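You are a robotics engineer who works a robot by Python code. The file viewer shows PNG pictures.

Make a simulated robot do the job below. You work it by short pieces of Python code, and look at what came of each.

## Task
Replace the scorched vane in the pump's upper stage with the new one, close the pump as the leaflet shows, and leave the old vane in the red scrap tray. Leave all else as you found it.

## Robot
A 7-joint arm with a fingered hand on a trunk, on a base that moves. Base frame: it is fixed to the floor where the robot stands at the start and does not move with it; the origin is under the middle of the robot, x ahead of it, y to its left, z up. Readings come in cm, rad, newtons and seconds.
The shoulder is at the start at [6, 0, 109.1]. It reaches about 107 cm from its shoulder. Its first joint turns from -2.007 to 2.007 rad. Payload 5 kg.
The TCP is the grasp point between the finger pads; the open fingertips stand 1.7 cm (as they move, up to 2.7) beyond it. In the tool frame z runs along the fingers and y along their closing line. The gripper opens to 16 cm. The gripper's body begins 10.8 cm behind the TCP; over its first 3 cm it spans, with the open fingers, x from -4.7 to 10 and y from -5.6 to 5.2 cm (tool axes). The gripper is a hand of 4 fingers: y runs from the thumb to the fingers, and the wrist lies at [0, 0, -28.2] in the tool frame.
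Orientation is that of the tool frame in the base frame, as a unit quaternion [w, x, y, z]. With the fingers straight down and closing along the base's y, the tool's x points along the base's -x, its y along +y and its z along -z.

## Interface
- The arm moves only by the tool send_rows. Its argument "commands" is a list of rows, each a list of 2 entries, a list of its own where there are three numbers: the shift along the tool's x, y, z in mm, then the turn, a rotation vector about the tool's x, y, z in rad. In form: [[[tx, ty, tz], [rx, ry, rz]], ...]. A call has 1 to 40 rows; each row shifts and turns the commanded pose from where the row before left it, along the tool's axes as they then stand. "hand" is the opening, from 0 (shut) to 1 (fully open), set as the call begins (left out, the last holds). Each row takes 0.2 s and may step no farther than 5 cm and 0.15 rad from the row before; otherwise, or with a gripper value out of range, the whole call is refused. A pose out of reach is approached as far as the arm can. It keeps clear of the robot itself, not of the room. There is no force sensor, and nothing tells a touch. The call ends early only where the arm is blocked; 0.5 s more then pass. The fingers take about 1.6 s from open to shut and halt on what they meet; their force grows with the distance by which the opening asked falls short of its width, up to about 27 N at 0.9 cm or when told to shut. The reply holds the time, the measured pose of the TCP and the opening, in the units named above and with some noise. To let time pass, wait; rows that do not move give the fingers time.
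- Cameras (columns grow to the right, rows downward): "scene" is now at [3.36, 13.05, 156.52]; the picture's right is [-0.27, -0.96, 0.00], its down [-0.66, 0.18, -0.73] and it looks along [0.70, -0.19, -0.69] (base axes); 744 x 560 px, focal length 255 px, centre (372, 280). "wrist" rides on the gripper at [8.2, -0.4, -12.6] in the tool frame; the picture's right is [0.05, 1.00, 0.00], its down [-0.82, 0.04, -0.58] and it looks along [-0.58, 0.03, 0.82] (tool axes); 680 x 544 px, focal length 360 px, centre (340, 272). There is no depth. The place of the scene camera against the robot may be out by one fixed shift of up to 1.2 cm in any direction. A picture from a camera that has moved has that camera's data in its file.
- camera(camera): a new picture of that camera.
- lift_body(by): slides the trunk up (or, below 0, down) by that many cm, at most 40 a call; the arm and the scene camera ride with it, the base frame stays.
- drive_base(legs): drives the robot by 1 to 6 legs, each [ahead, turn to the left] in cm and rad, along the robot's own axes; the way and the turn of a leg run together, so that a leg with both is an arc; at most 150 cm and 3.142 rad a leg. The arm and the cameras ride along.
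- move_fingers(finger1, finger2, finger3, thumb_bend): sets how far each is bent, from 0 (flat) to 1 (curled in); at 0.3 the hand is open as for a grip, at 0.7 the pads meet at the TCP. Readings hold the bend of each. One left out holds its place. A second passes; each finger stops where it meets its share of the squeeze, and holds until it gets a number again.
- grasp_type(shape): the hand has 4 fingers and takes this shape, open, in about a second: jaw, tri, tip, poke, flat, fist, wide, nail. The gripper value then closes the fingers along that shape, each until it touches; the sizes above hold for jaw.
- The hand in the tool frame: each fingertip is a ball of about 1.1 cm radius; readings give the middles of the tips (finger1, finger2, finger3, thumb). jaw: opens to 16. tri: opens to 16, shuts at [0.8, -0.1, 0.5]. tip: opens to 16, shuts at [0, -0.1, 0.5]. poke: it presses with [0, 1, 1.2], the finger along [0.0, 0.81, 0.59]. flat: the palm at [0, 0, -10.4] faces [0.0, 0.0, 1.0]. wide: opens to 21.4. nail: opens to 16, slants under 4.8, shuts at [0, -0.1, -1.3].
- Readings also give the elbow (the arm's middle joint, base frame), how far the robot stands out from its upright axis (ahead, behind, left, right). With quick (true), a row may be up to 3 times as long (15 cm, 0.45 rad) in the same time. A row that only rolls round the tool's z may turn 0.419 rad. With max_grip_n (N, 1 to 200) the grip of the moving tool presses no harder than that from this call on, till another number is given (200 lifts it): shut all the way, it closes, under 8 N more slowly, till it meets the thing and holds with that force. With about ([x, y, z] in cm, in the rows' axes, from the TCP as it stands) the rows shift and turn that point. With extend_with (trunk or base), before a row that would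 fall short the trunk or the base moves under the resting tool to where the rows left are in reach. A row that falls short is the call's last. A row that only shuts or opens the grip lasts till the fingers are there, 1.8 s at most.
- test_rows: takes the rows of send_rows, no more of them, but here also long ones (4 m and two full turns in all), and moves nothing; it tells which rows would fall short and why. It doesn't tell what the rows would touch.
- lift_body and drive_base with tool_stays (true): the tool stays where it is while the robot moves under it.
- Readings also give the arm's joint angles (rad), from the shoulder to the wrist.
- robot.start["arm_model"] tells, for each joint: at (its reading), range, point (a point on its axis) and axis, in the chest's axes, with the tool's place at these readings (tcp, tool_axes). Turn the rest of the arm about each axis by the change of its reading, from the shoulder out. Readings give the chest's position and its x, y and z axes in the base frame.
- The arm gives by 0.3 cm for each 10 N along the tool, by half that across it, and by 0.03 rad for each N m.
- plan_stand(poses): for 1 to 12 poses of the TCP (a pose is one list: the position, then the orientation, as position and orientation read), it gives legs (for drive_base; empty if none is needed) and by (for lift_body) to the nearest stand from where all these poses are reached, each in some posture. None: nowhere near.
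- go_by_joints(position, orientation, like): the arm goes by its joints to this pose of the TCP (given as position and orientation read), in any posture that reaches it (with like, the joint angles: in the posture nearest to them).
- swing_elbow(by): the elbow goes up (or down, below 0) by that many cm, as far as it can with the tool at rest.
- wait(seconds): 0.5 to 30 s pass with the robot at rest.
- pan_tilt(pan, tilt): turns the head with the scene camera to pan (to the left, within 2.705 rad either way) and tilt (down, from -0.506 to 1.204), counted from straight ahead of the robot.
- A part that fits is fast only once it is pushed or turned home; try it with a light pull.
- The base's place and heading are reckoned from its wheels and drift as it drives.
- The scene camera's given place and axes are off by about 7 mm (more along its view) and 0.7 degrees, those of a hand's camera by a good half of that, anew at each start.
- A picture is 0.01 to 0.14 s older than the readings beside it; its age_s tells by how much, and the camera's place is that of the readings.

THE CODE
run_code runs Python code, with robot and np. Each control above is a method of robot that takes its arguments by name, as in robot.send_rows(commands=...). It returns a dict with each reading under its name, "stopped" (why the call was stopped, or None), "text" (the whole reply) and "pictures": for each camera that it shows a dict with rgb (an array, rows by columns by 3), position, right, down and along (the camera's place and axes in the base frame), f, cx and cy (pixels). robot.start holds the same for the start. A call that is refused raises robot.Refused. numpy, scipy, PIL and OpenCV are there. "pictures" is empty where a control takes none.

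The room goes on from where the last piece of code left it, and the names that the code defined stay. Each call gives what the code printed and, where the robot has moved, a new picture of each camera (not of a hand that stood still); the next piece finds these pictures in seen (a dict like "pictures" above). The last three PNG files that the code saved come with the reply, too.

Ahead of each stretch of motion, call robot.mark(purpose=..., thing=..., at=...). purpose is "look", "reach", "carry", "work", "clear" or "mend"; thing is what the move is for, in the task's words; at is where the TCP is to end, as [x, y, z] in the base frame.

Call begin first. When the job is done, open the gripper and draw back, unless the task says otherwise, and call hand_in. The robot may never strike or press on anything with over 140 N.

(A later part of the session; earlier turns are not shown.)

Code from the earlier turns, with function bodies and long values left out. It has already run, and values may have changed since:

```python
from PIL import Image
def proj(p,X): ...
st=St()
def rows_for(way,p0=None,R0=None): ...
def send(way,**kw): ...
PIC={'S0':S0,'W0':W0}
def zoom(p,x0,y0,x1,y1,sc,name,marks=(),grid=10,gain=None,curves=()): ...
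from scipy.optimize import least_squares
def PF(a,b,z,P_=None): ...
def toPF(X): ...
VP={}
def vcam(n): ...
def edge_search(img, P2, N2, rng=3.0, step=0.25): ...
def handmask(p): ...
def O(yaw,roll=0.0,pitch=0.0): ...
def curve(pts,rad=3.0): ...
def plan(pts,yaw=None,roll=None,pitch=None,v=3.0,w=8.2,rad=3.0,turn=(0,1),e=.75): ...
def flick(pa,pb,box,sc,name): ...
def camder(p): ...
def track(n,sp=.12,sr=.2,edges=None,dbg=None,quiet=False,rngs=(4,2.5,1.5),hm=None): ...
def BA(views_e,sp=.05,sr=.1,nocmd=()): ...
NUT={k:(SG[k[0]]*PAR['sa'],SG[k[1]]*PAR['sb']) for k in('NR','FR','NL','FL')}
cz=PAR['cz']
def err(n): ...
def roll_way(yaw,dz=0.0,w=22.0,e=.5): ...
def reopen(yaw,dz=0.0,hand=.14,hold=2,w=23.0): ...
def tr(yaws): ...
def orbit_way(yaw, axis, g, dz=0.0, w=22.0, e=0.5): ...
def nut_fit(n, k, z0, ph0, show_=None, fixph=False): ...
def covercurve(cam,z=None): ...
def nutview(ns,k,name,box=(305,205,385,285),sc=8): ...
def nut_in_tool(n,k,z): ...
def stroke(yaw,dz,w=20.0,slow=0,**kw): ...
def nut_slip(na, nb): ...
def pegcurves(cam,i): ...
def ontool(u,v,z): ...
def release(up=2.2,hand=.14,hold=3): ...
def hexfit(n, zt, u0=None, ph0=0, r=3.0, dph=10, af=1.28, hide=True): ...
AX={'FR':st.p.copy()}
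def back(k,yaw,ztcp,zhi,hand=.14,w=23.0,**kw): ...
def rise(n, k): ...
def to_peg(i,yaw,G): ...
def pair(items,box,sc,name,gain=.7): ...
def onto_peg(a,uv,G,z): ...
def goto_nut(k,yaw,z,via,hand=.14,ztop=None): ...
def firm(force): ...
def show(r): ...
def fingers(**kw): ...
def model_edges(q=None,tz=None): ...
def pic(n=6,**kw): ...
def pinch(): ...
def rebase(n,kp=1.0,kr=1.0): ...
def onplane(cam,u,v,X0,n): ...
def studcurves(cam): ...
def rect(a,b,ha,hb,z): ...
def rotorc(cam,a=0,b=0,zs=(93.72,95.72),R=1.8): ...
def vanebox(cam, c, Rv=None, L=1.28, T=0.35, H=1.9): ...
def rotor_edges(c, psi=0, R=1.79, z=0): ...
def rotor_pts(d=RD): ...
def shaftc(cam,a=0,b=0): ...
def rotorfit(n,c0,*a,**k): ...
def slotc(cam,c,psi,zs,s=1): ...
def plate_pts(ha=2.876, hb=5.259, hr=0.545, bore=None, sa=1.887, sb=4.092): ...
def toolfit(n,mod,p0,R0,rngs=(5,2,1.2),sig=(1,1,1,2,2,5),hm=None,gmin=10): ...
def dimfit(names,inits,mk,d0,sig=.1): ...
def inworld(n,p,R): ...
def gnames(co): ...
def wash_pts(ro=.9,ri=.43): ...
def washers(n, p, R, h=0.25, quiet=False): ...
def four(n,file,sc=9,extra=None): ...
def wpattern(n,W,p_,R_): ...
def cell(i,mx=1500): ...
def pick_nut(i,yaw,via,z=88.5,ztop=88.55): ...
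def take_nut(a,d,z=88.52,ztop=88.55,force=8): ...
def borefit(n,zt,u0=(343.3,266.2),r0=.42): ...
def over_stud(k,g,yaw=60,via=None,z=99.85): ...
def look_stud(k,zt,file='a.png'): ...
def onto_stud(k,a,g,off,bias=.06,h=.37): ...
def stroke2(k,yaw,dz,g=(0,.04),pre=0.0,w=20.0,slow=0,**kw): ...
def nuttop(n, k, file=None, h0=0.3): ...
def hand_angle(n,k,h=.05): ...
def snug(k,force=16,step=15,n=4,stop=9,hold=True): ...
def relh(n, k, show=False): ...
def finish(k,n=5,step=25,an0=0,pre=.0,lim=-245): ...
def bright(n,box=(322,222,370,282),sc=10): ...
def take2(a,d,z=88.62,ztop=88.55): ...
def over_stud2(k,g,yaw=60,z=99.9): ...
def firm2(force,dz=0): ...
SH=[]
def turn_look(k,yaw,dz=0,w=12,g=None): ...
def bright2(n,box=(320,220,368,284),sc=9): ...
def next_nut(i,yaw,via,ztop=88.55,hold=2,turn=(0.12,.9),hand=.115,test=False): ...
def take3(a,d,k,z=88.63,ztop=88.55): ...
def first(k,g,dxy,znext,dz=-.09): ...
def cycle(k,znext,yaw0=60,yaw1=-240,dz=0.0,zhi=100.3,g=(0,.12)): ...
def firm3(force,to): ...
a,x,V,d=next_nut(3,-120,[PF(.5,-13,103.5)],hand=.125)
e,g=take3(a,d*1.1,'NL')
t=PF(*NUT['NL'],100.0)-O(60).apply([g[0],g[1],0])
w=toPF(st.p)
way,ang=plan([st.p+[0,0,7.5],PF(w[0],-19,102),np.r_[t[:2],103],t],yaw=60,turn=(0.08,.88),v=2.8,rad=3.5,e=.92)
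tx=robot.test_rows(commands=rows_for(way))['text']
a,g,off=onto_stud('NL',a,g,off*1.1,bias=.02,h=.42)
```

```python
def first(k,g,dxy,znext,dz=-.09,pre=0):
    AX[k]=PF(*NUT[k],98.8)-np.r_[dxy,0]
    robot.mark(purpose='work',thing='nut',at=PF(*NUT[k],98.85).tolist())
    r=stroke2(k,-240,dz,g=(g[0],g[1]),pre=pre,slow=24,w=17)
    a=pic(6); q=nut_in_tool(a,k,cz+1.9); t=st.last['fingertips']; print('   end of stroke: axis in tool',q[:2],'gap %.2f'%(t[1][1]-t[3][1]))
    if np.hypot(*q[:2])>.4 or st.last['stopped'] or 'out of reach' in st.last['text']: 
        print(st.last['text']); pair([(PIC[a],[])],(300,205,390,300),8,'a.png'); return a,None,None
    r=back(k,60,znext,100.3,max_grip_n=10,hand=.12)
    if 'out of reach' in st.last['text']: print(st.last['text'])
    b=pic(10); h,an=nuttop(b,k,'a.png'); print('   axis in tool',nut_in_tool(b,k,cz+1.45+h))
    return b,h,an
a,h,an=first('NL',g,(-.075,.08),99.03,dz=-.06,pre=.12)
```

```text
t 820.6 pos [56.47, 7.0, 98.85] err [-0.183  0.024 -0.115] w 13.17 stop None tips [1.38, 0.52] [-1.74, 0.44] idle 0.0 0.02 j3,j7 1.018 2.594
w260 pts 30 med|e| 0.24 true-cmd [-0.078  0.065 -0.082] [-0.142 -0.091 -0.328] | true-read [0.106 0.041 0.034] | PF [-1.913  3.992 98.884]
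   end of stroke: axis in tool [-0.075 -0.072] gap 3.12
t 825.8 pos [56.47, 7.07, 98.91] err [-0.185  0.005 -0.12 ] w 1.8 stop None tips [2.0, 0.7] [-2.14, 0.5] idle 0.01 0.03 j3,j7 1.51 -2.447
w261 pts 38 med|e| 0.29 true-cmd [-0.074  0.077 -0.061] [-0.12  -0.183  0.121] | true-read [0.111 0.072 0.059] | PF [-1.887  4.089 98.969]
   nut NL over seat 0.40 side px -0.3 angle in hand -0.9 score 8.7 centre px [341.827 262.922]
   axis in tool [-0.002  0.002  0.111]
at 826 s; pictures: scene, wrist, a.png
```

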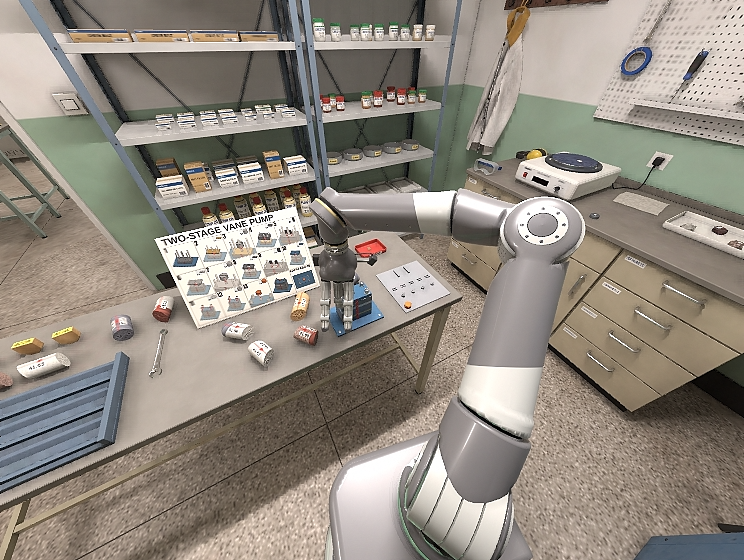

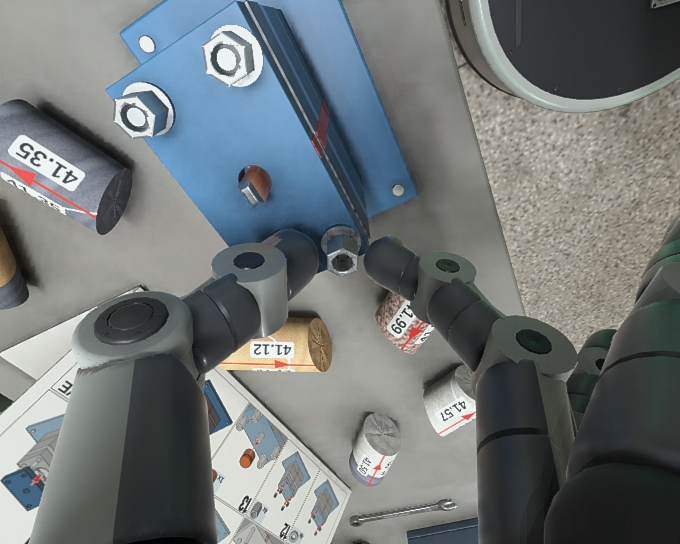

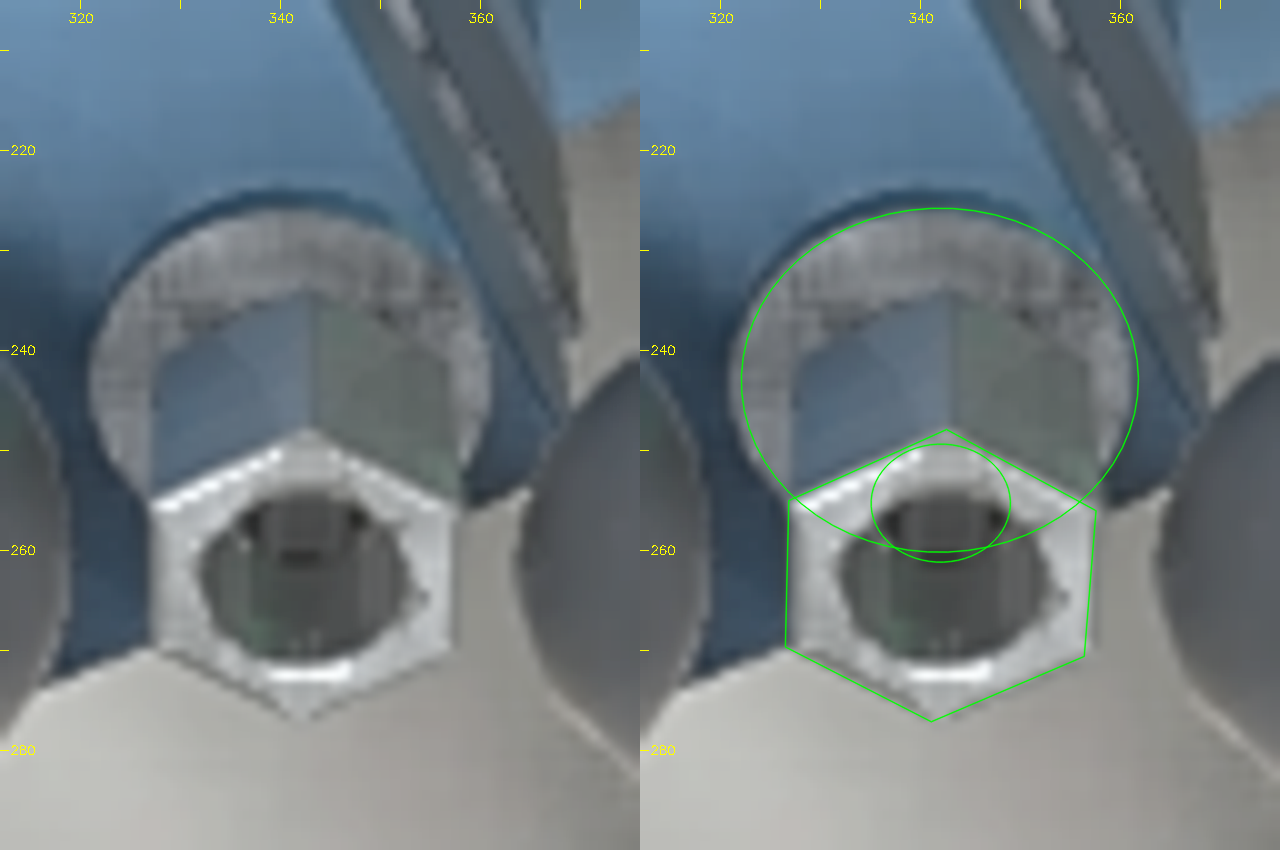

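```python
def cycle(k,znext,yaw0=60,yaw1=-240,dz=0.0,zhi=100.3,g=(0,.15)):
    r=pinch(); r=stroke2(k,yaw1,dz,g=g,w=17)
    a=pic(6); g=nut_in_tool(a,k,cz+1.7); t=st.last['fingertips']; print('   end of stroke: axis in tool',g[:2],'gap %.2f'%(t[1][1]-t[3][1]))
    if np.hypot(*g[:2])>.45 or st.last['stopped'] or 'out of reach' in st.last['text']: 
        print(st.last['text']); pair([(PIC[a],[])],(300,205,390,300),8,'a.png'); return a,None,None
    r=back(k,yaw0,znext,zhi,max_grip_n=10,hand=.12)
    if 'out of reach' in st.last['text']: print(st.last['text'])
    b=pic(10); h,an=nuttop(b,k,'a.png'); print('   axis in tool',nut_in_tool(b,k,cz+1.45+h),'rim',np.round(relh(b,k)[1],1))
    return b,h,an
a,h,an=cycle('NL',98.97,dz=-.05)
if h is not None and h<.38 and abs(an)<12 and 98.78<VP[a][0][2]<98.99 and np.hypot(*nut_in_tool(a,'NL',98.6)[:2])<.18:
    a,h,an=cycle('NL',98.93,dz=-.02)
```

```text
fingers t 827.0 bend [0.01, 0.67, 0.06, 0.69] tips [1.72, 0.6] [-1.55, 0.52]
t 831.3 pos [56.8, 7.28, 98.81] err [ 0.034  0.115 -0.17 ] w 12.7 stop None tips [1.78, 0.61] [-1.45, 0.27] idle 0.01 0.07 j3,j7 1.072 2.615
w262 pts 29 med|e| 0.21 true-cmd [ 0.035  0.121 -0.085] [-0.105 -0.008 -0.202] | true-read [0.001 0.006 0.085] | PF [-1.641  4.184 98.895]
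   end of stroke: axis in tool [-0.043  0.26 ] gap 3.23
t 835.9 pos [56.69, 7.26, 98.88] err [ 0.035  0.195 -0.09 ] w 1.87 stop None tips [1.99, 0.69] [-2.19, 0.43] idle 0.02 0.01 j3,j7 1.515 -2.447
w263 pts 38 med|e| 0.22 true-cmd [ 0.064  0.04  -0.079] [-0.004 -0.196  0.09 ] | true-read [ 0.028 -0.155  0.011] | PF [-1.76   4.024 98.891]
   nut NL over seat 0.32 side px -0.1 angle in hand -3.2 score 8.1 centre px [345.451 262.86 ]
   axis in tool [0.005 0.145 0.117] rim 6.9
  fingers t 837.2 bend [0.0, 0.66, 0.04, 0.7] tips [1.83, 0.62] [-1.28, 0.45]
t 841.6 pos [56.82, 7.51, 98.83] err [ 0.054  0.345 -0.12 ] w 12.94 stop None tips [1.87, 0.54] [-1.28, 0.45] idle 0.0 0.04 j3,j7 1.124 2.632
w264 pts 29 med|e| 0.21 true-cmd [ 0.052  0.177 -0.069] [ 0.064 -0.065  0.183] | true-read [-0.002 -0.168  0.051] | PF [-1.613  4.235 98.881]
   end of stroke: axis in tool [-0.014  0.309] gap 3.15
t 846.2 pos [56.84, 6.98, 98.9] err [ 0.185 -0.085 -0.03 ] w 1.9 stop None tips [2.0, 0.58] [-2.25, 0.38] idle 0.01 0.01 j3,j7 1.518 -2.449
w265 pts 39 med|e| 0.25 true-cmd [ 0.082 -0.019  0.001] [-0.131 -0.112  0.083] | true-read [-0.104  0.066  0.031] | PF [-1.755  3.962 98.931]
   nut NL over seat 0.19 side px -0.7 angle in hand -1.7 score 8.7 centre px [345.497 261.76 ]
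   axis in tool [-0.047  0.18   0.282] rim -1.4
at 846 s; pictures: scene, wrist, a.png
```

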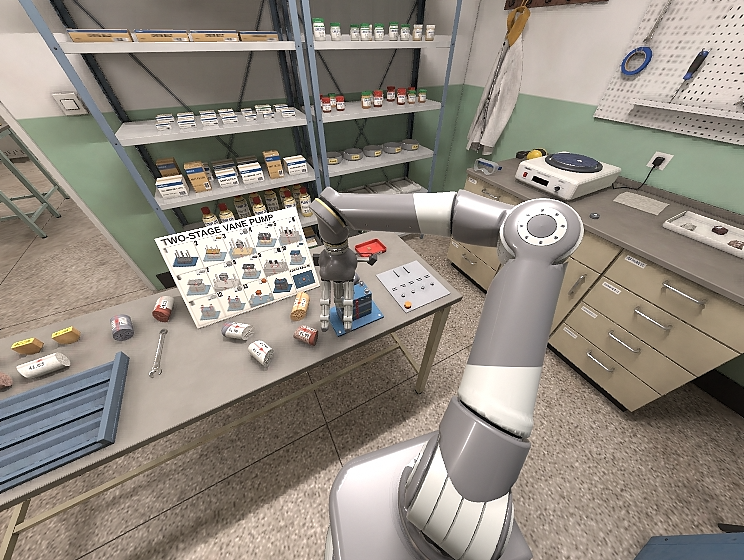

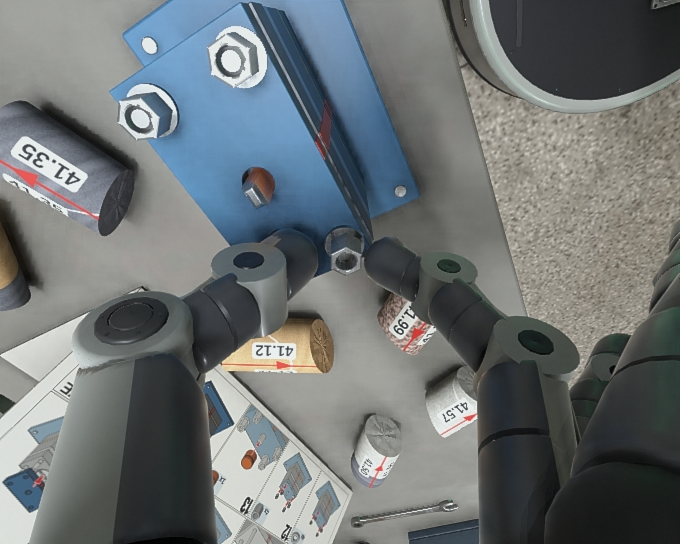

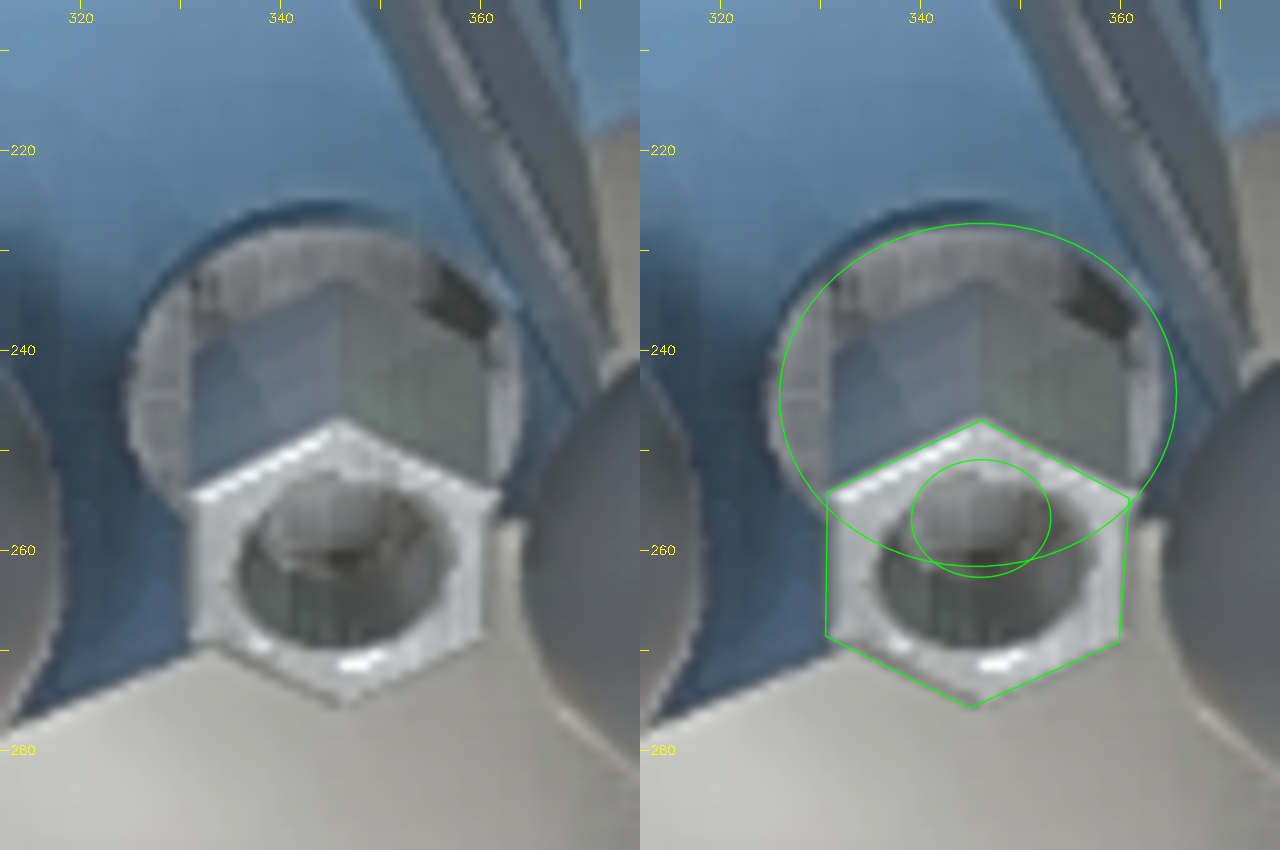

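```python
AX['NL']=PF(*NUT['NL'],98.8)-np.array([.05,.04,0])
a,h,an=cycle('NL',98.88,dz=-.04)
```

```text
fingers t 847.5 bend [0.0, 0.67, 0.0, 0.7] tips [1.81, 0.56] [-1.38, 0.44]
t 851.8 pos [56.67, 7.37, 98.81] err [ 0.029  0.165 -0.08 ] w 12.98 stop None tips [1.81, 0.56] [-1.42, 0.44] idle 0.0 0.0 j3,j7 1.173 2.662
w266 pts 29 med|e| 0.20 true-cmd [ 0.158  0.092 -0.013] [ 0.013 -0.054 -0.079] | true-read [ 0.129 -0.073  0.067] | PF [-1.641  4.195 98.877]
   end of stroke: axis in tool [-0.034  0.265] gap 3.23
t 856.4 pos [56.69, 7.17, 98.81] err [ 0.16   0.065 -0.07 ] w 2.13 stop None tips [2.08, 0.67] [-2.34, 0.46] idle 0.01 0.01 j3,j7 1.532 -2.442
w267 pts 38 med|e| 0.23 true-cmd [0.073 0.016 0.012] [ 0.016 -0.093 -0.031] | true-read [-0.087 -0.05   0.082] | PF [-1.87   4.064 98.892]
   nut NL over seat 0.08 side px -0.1 angle in hand -4.1 score 8.6 centre px [342.535 260.096]
   axis in tool [-0.015  0.03   0.353] rim 2.8
at 856 s; pictures: scene, wrist, a.png
```

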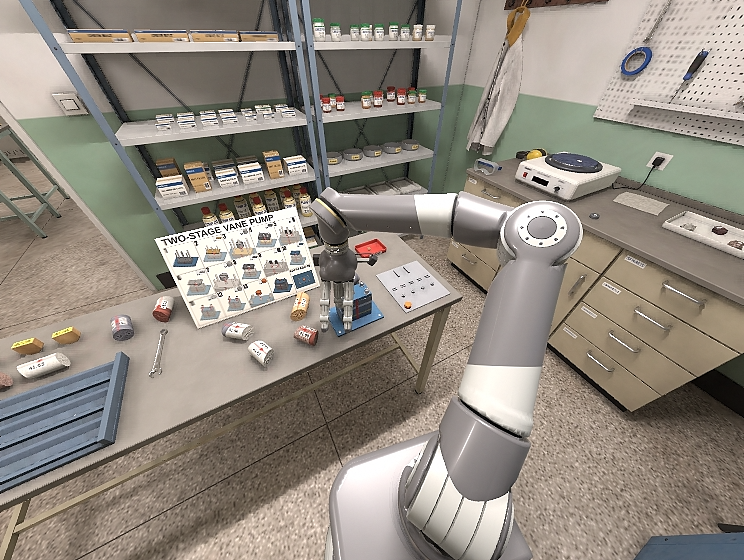

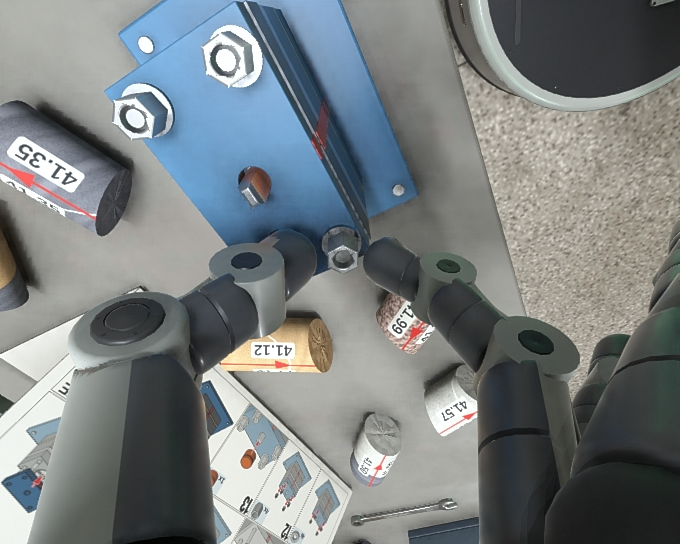

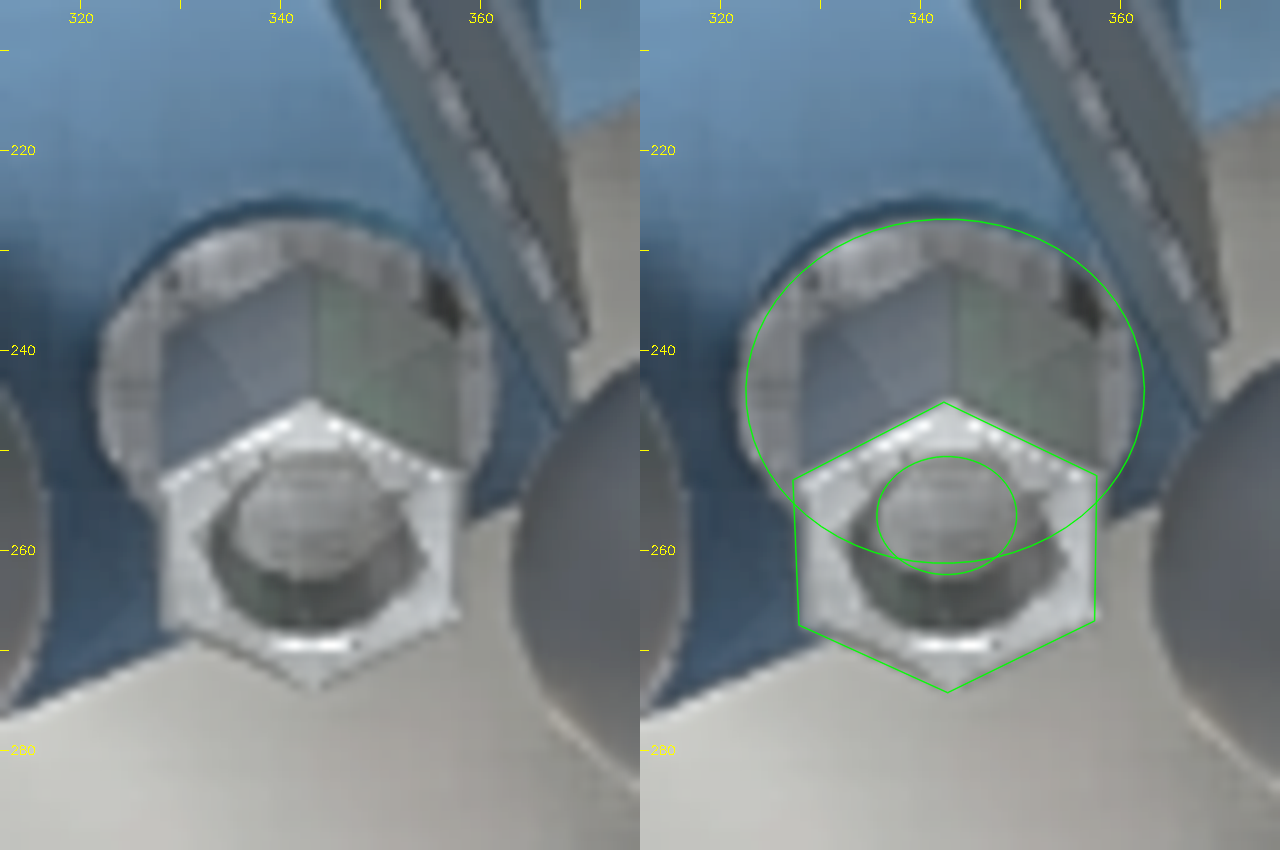

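```python
a,h,an=cycle('NL',98.79,yaw0=-30,yaw1=-150,dz=-.05)
```

```text
fingers t 857.6 bend [0.0, 0.67, 0.0, 0.7] tips [1.78, 0.55] [-1.32, 0.47]
t 860.8 pos [56.29, 7.43, 98.78] err [-0.139  0.214 -0.05 ] w 12.95 stop None tips [1.78, 0.55] [-1.33, 0.39] idle 0.0 0.0 j3,j7 1.384 1.192
w268 pts 73 med|e| 0.31 true-cmd [-0.029  0.162  0.042] [-0.194 -0.166 -0.044] | true-read [ 0.11  -0.052  0.092] | PF [-2.014  4.358 98.872]
   end of stroke: axis in tool [-0.023  0.293] gap 3.11
t 863.8 pos [56.65, 7.21, 98.83] err [0.12  0.105 0.04 ] w 1.9 stop None tips [2.0, 0.61] [-2.18, 0.39] idle 0.01 0.01 j3,j7 1.492 -0.88
w269 pts 74 med|e| 0.29 true-cmd [ 0.162 -0.012 -0.031] [-0.103 -0.214  0.194] | true-read [ 0.042 -0.117 -0.071] | PF [-1.789  4.018 98.759]
   nut NL over seat 0.04 side px 0.9 angle in hand -12.6 score 7.7 centre px [343.431 258.418]
   axis in tool [0.124 0.015 0.265] rim 3.9
at 864 s; pictures: scene, wrist, a.png
```

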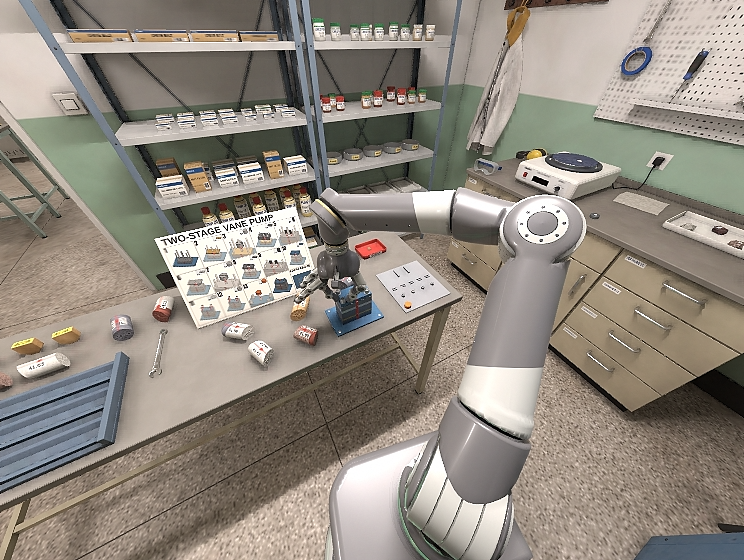

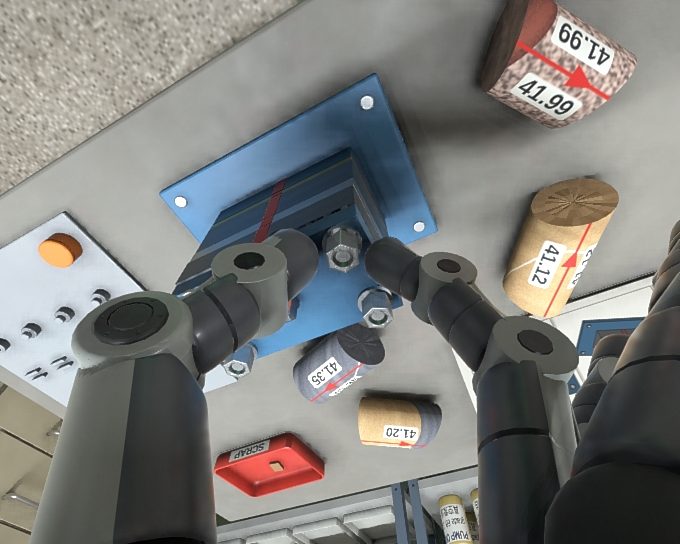

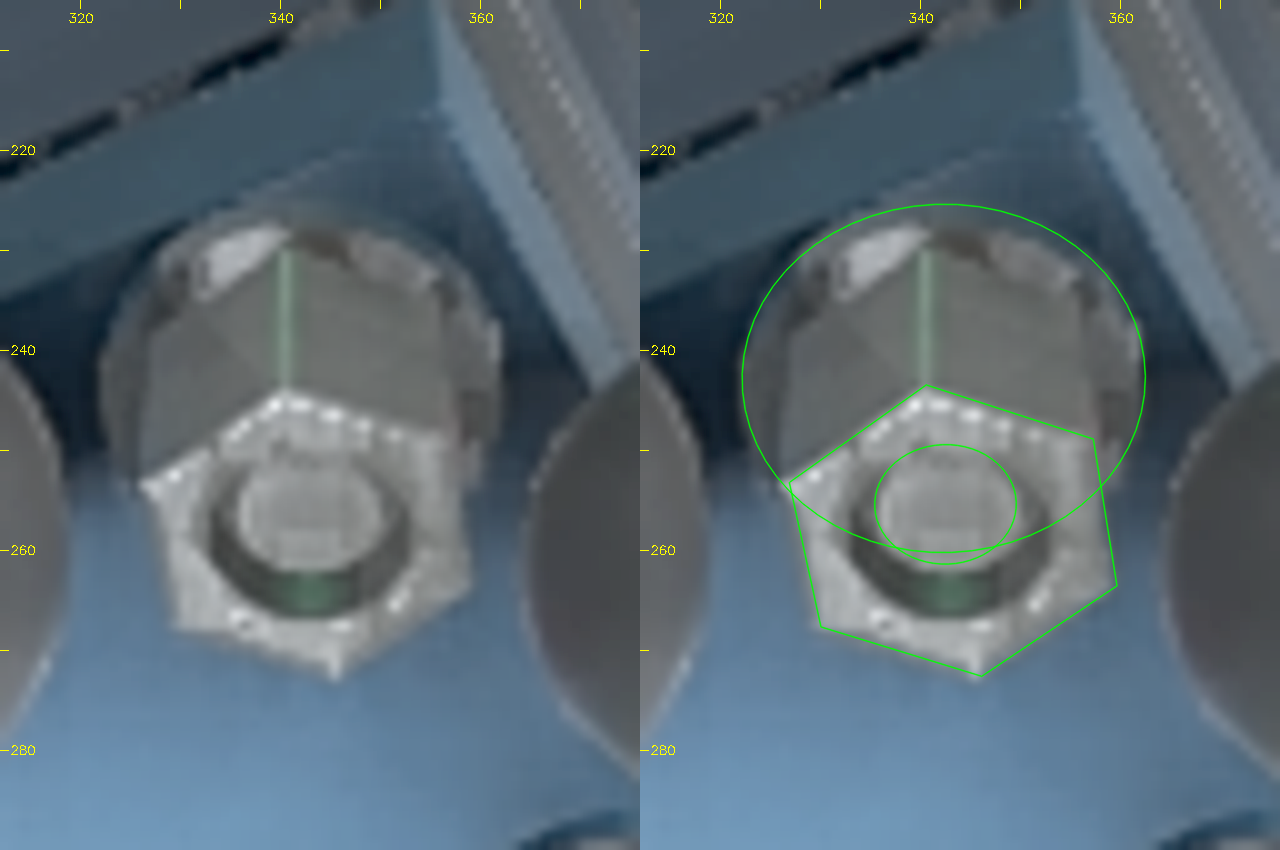

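```python
AX['NL']=PF(*NUT['NL'],98.8)-np.array([.15,.0,0])
SH.clear()
p0=st.p.copy(); to=np.r_[AX['NL'][:2],98.81]
r=send([(p0+(to-p0)*f,O(-30+8*f)) for f in(.7,1,1.02,1)],hand=0,max_grip_n=16); st.yaw=-22
for i in range(3):
    r=fingers(finger1=0.0,finger3=0.0)
    if max(r['bend'][0],r['bend'][2])<=.09: break
a=pic(12); SH.append(a); g=nut_in_tool(a,'NL',cz+1.5); print(g)
GG=[(0,float(np.clip(g[1],-.08,.1)))]
a,an=turn_look('NL',-112,w=12)
```

```text
t 865.1 pos [56.45, 7.21, 98.68] err [ 0.02   0.065 -0.13 ] w 0.97 stop None tips [1.37, 0.54] [-1.57, 0.25] idle 0.12 0.12 j3,j7 1.504 -1.012
  fingers t 866.0 bend [0.05, 0.69, 0.0, 0.67] tips [1.37, 0.54] [-1.57, 0.25]
w270 pts 62 med|e| 0.35 true-cmd [ 0.189  0.039 -0.078] [-0.062 -0.249  0.101] | true-read [ 0.168 -0.026  0.042] | PF [-1.841  4.122 98.732]
[ 0.033 -0.045  0.223]
t 868.1 pos [56.79, 7.25, 99.41] err [0.316 0.113 0.6  ] w 12.16 stop None tips [0.82, 0.3] [-0.99, 0.05] idle 0.04 0.0 j3,j7 1.443 0.536
code46:13: RuntimeWarning: Mean of empty slice.
  return np.sqrt(np.linalg.norm(f(U+.7*N)-f(U-.7*N),axis=1)[ok]).mean(),V2
numpy/_core/_methods.py:144: RuntimeWarning: invalid value encountered in scalar divide
  ret = ret.dtype.type(ret / rcount)
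  yaw -112 angle -30.0 axis in tool [-0.157 -0.239  0.965] gap 1.81 z 99.43
at 868 s; pictures: scene, wrist, a.png
```

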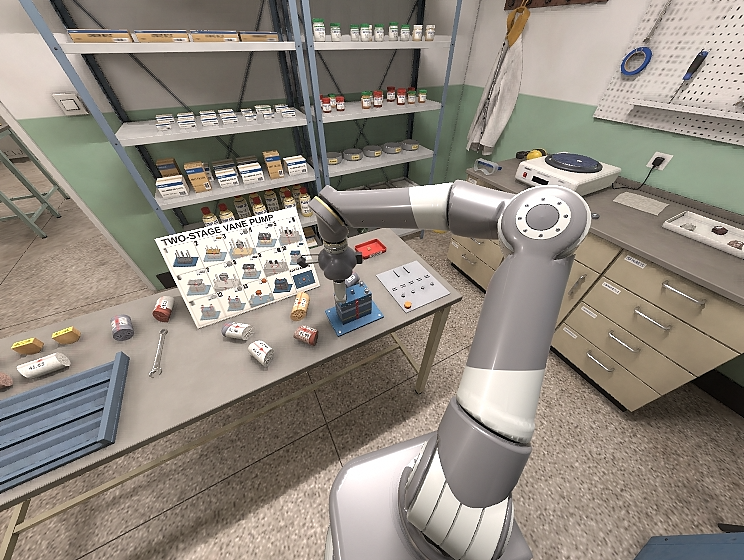

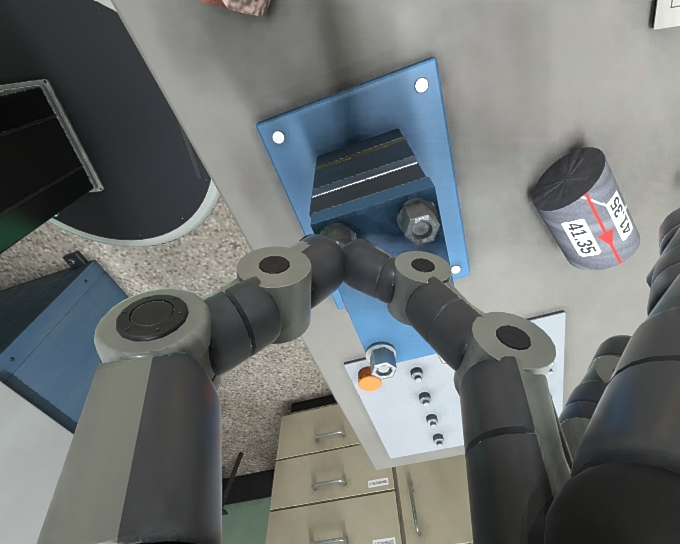

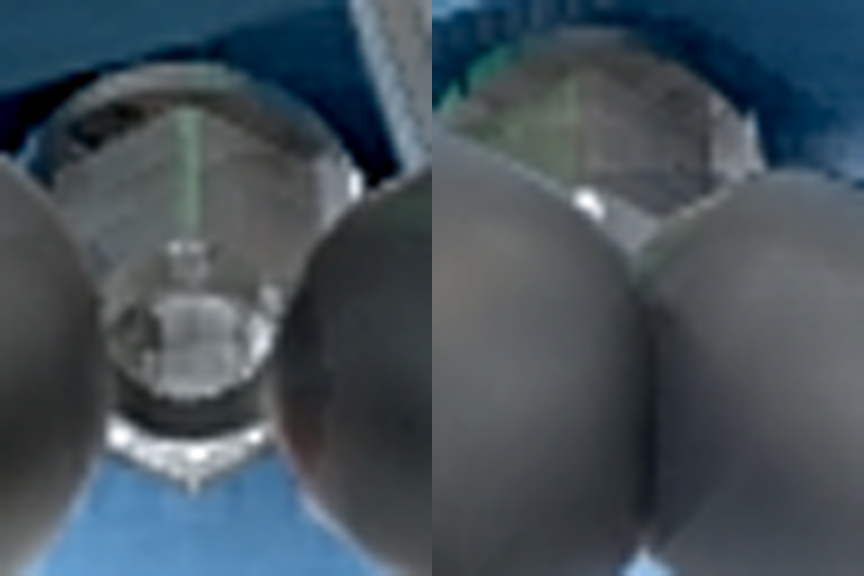

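```python
robot.mark(purpose='mend',thing='nut',at=st.p.tolist())
p0=st.p.copy()
r=send([(p0+[0,0,.3],O(-111)),(p0+[0,0,.35],O(-109)),(p0+[0,0,.25],O(-106)),(p0+[0,0,.1],O(-104)),(p0+[0,0,0],O(-104))],hand=.12,max_grip_n=10); st.yaw=-104
a=pic(16); h,an=nuttop(a,'NL','a.png'); print(nut_in_tool(a,'NL',cz+1.45+h), relh(a,'NL'))
```

```text
t 869.3 pos [56.55, 7.12, 98.91] err [ 0.076 -0.017  0.1  ] w 2.04 stop None tips [1.97, 0.7] [-2.29, 0.41] idle 0.01 0.01 j3,j7 1.443 0.394
w272 pts 88 med|e| 0.19 true-cmd [0.188 0.019 0.2  ] [ 0.04  -0.172  0.198] | true-read [0.112 0.035 0.1  ] | PF [-1.805  4.085 99.01 ]
   nut NL over seat 0.01 side px -0.6 angle in hand 6.9 score 9.4 centre px [339.379 257.507]
[-0.014 -0.084  0.542] (np.float64(0.010000000000000009), np.float64(4.700000000000006), np.float64(9.10000000000001), np.float64(4.400000000000004))
at 869 s; pictures: scene, wrist, a.png
```

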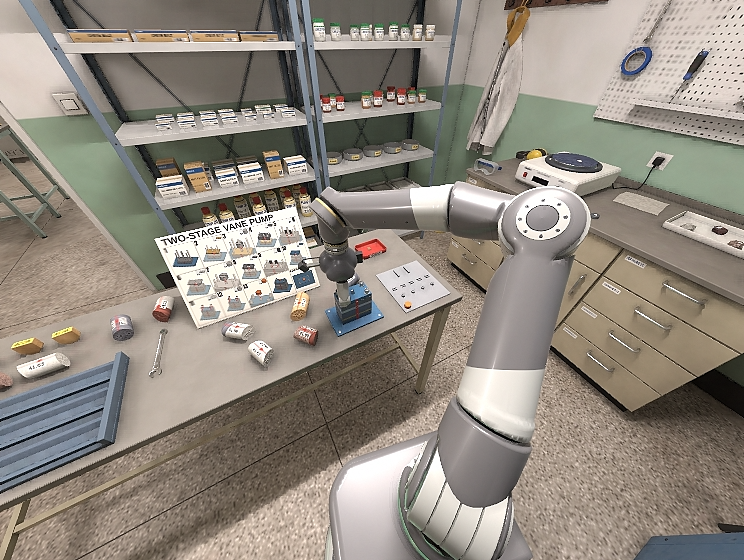

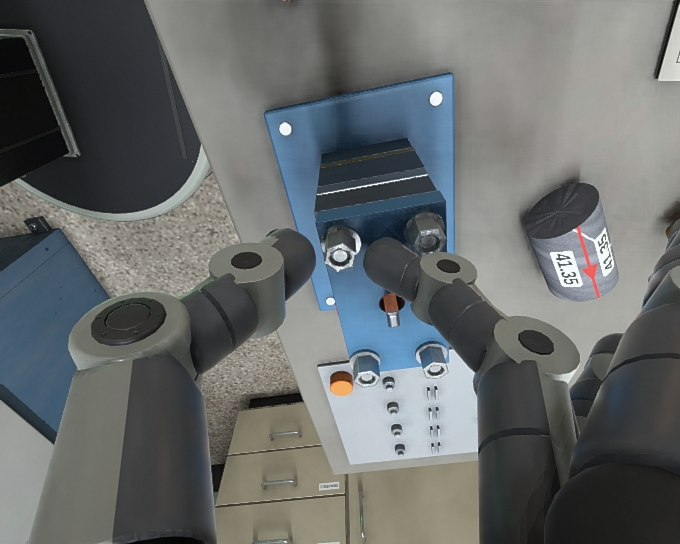

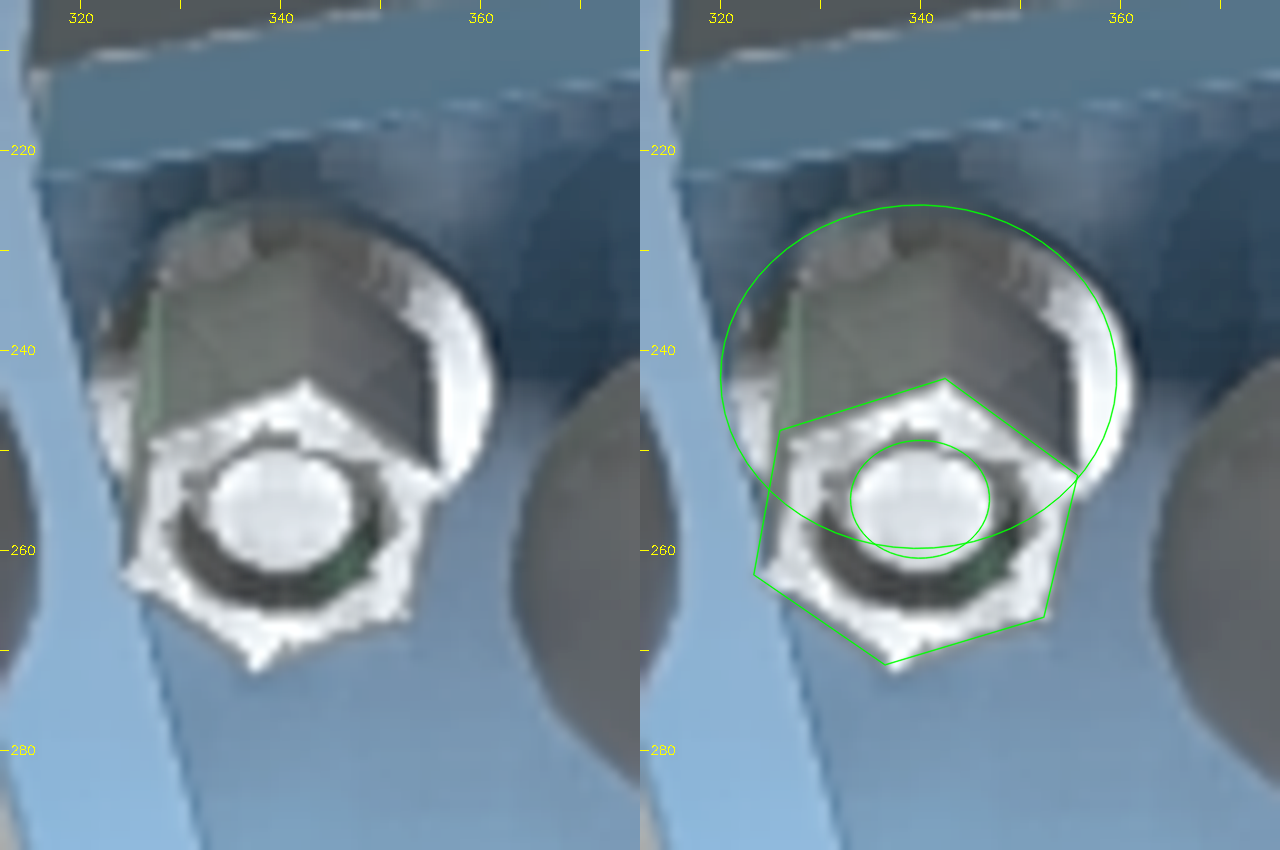

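```python
rebase(a,1,.6)
AX['NL']=PF(*NUT['NL'],98.8)
SH.clear()
p0=st.p.copy(); to=np.r_[AX['NL'][:2],98.72]
r=send([(p0+(to-p0)*f,O(-104-10*f)) for f in(.8,1)])
st.yaw=-114
r=firm3(16,to)
a=pic(12); SH.append(a); g=nut_in_tool(a,'NL',cz+1.5); print(g)
GG=[(0,float(np.clip(g[1],-.08,.1)))]
robot.mark(purpose='work',thing='nut',at=st.p.tolist())
a,an=turn_look('NL',-139,w=10)
```

```text
t 870.1 pos [56.53, 7.25, 98.67] err [-0.05   0.105 -0.05 ] w 1.97 stop None tips [2.09, 0.77] [-2.29, 0.41] idle 0.01 0.01 j3,j7 1.433 0.579
t 871.8 pos [56.5, 7.26, 98.72] err [-0.08   0.115  0.   ] w 0.01 stop None tips [1.12, 0.71] [-1.16, 0.34] idle 0.12 0.13 j3,j7 1.435 0.574
  fingers t 872.7 bend [0.0, 0.69, 0.07, 0.7] tips [1.12, 0.71] [-1.16, 0.34]
w273 pts 79 med|e| 0.20 true-cmd [-0.022  0.017  0.047] [-0.296 -0.232  0.13 ] | true-read [ 0.058 -0.099  0.047] | PF [-1.905  4.113 98.767]
[-0.011  0.023  0.259]
t 873.8 pos [56.38, 7.25, 98.73] err [-0.19   0.093  0.01 ] w 12.94 stop None tips [1.14, 0.68] [-1.16, 0.34] idle 0.0 0.05 j3,j7 1.407 1.009
  yaw -139 angle 21.7 axis in tool [-0.028  0.027  0.307] gap 2.30 z 98.76
at 874 s; pictures: scene, wrist, a.png
```

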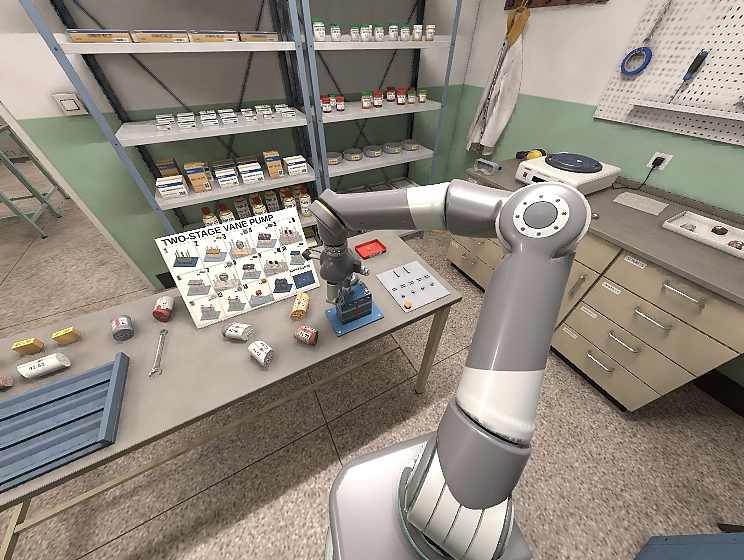

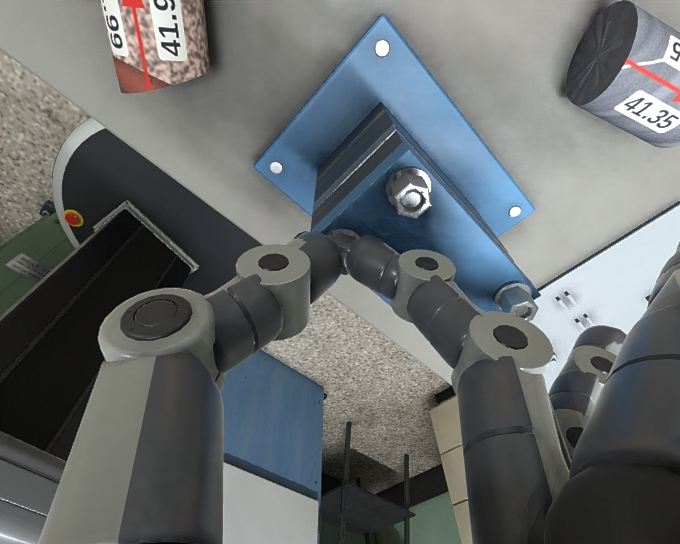

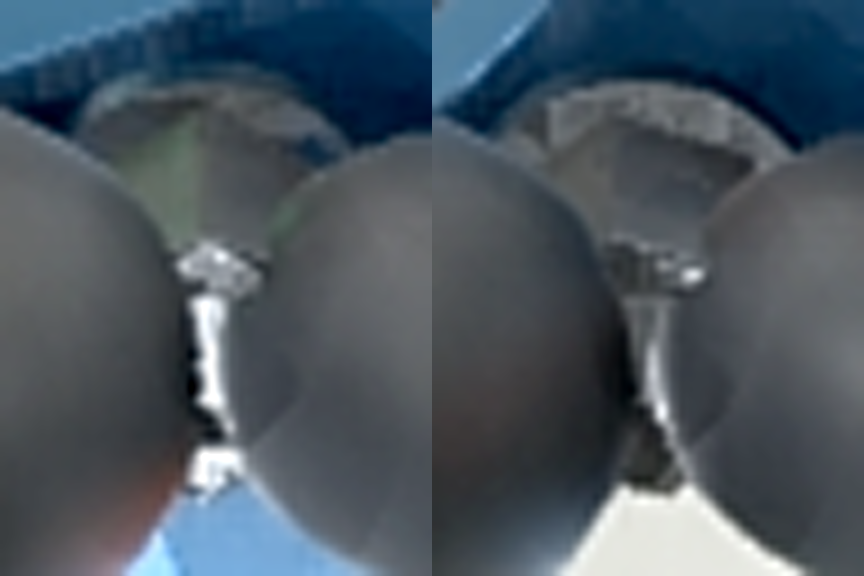

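```python
a,an=turn_look('NL',-156,w=8.4)
```

```text
t 874.7 pos [56.66, 7.29, 98.78] err [0.094 0.127 0.06 ] w 12.97 stop None tips [1.14, 0.68] [-1.16, 0.34] idle 0.0 0.06 j3,j7 1.389 1.288
  yaw -156 angle -25.2 axis in tool [-0.16   0.025  0.352] gap 2.30 z 98.81
at 875 s; pictures: scene, wrist, a.png
```

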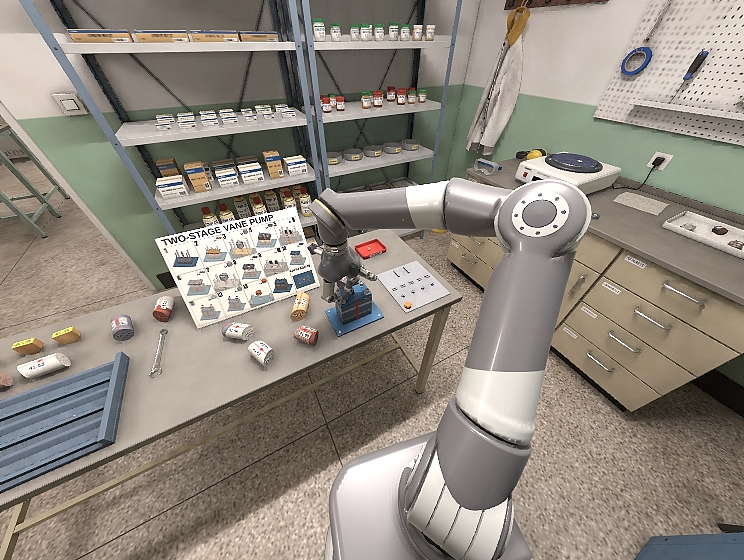

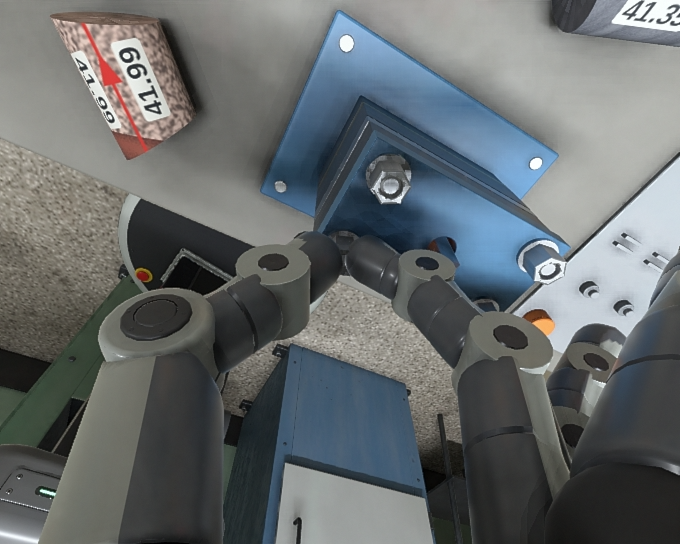

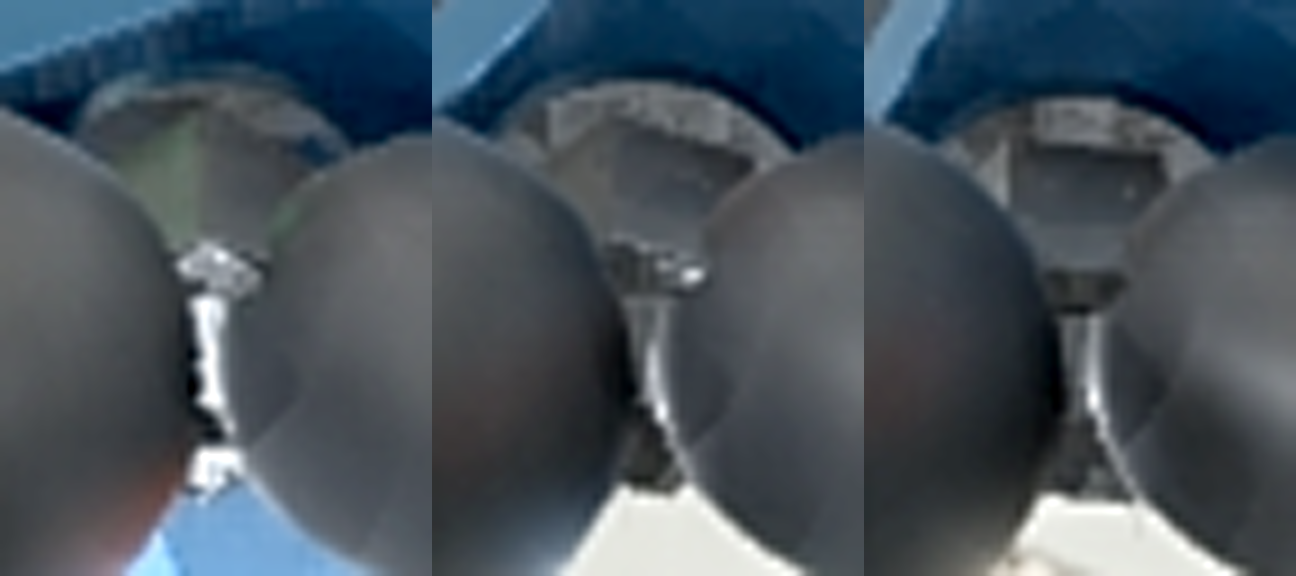

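```python
def capfit(n,c0,z,r0=1.2,freez=False,mask=True):
    # the rim of the cap's top as a level circle (world), fitted to the picture
    cam=vcam(n); img=PIC[n]['rgb'].astype(float); x=np.r_[c0[:2],r0]; t=np.linspace(0,2*np.pi,72,endpoint=False); hm=handmask(PIC[n])
    W=lambda x,dt=0:np.c_[x[0]+x[2]*np.cos(t+dt),x[1]+x[2]*np.sin(t+dt),z+0*t]
    for rng in(6,3,1.5):
        U=proj(cam,W(x)); T=proj(cam,W(x,.01))-U; T/=np.linalg.norm(T,axis=1)[:,None]; N=np.c_[-T[:,1],T[:,0]]
        off,g=edge_search(img,U,N,rng); Uo=U+N*off[:,None]; ok=g>8
        if mask: ok&=hm[np.clip(U[:,1],0,543).astype(int),np.clip(U[:,0],0,679).astype(int)]==0
        s=least_squares(lambda x:np.r_[((proj(cam,W(x))-Uo)*N).sum(1)[ok]/.3,(x[2]-r0)/.05],x,loss='cauchy'); x=s.x
    return x,proj(cam,np.r_[W(x),W(x)[:1]]),ok.sum()
ims=[]
for n in ['w254','w257','w236','w250']:
    x,Cc,k=capfit(n,PF(-5.8,-18.2,0),87.95); print(n,toPF(np.r_[x[:2],87.95]),'r %.2f'%x[2],k)
    u=Cc.mean(0).astype(int)
    if 55<u[0]<625 and 55<u[1]<490: ims.append(zoom(PIC[n],u[0]-55,u[1]-55,u[0]+55,u[1]+55,4,'b.png',curves=[Cc]))
Image.fromarray(np.hstack(ims)).save('b.png')
print([n for n in PIC if n in VP][:14])
for n in [n for n in PIC if n in VP][:12]: 
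    t=PIC[n]['tips']; print(n,np.round(toPF(VP[n][0]),2),'yaw %.0f'%(np.degrees((VP[n][1]*O(-90).inv()).as_rotvec()[2])-90),t[1],t[3])
```

```text
w254 [ -5.875 -18.133  87.95 ] r 1.20 72
w257 [ -5.874 -18.137  87.95 ] r 1.20 72
w236 [ -5.868 -18.079  87.95 ] r 1.20 36
w250 [ -5.8  -18.2   87.95] r 1.20 0
['W0', 'w1', 'w3', 'w4', 'w5', 'w6', 'w7', 'w8', 'w9', 'w10', 'w11', 'w12', 'w13', 'w14']
Traceback (most recent call last):
  File "code224", line 19, in <module>
    t=PIC[n]['tips']; print(n,np.round(toPF(VP[n][0]),2),'yaw %.0f'%(np.degrees((VP[n][1]*O(-90).inv()).as_rotvec()[2])-90),t[1],t[3])
      ~~~~~~^^^^^^^^
KeyError: 'tips'
at 875 s; pictures: b.png
```

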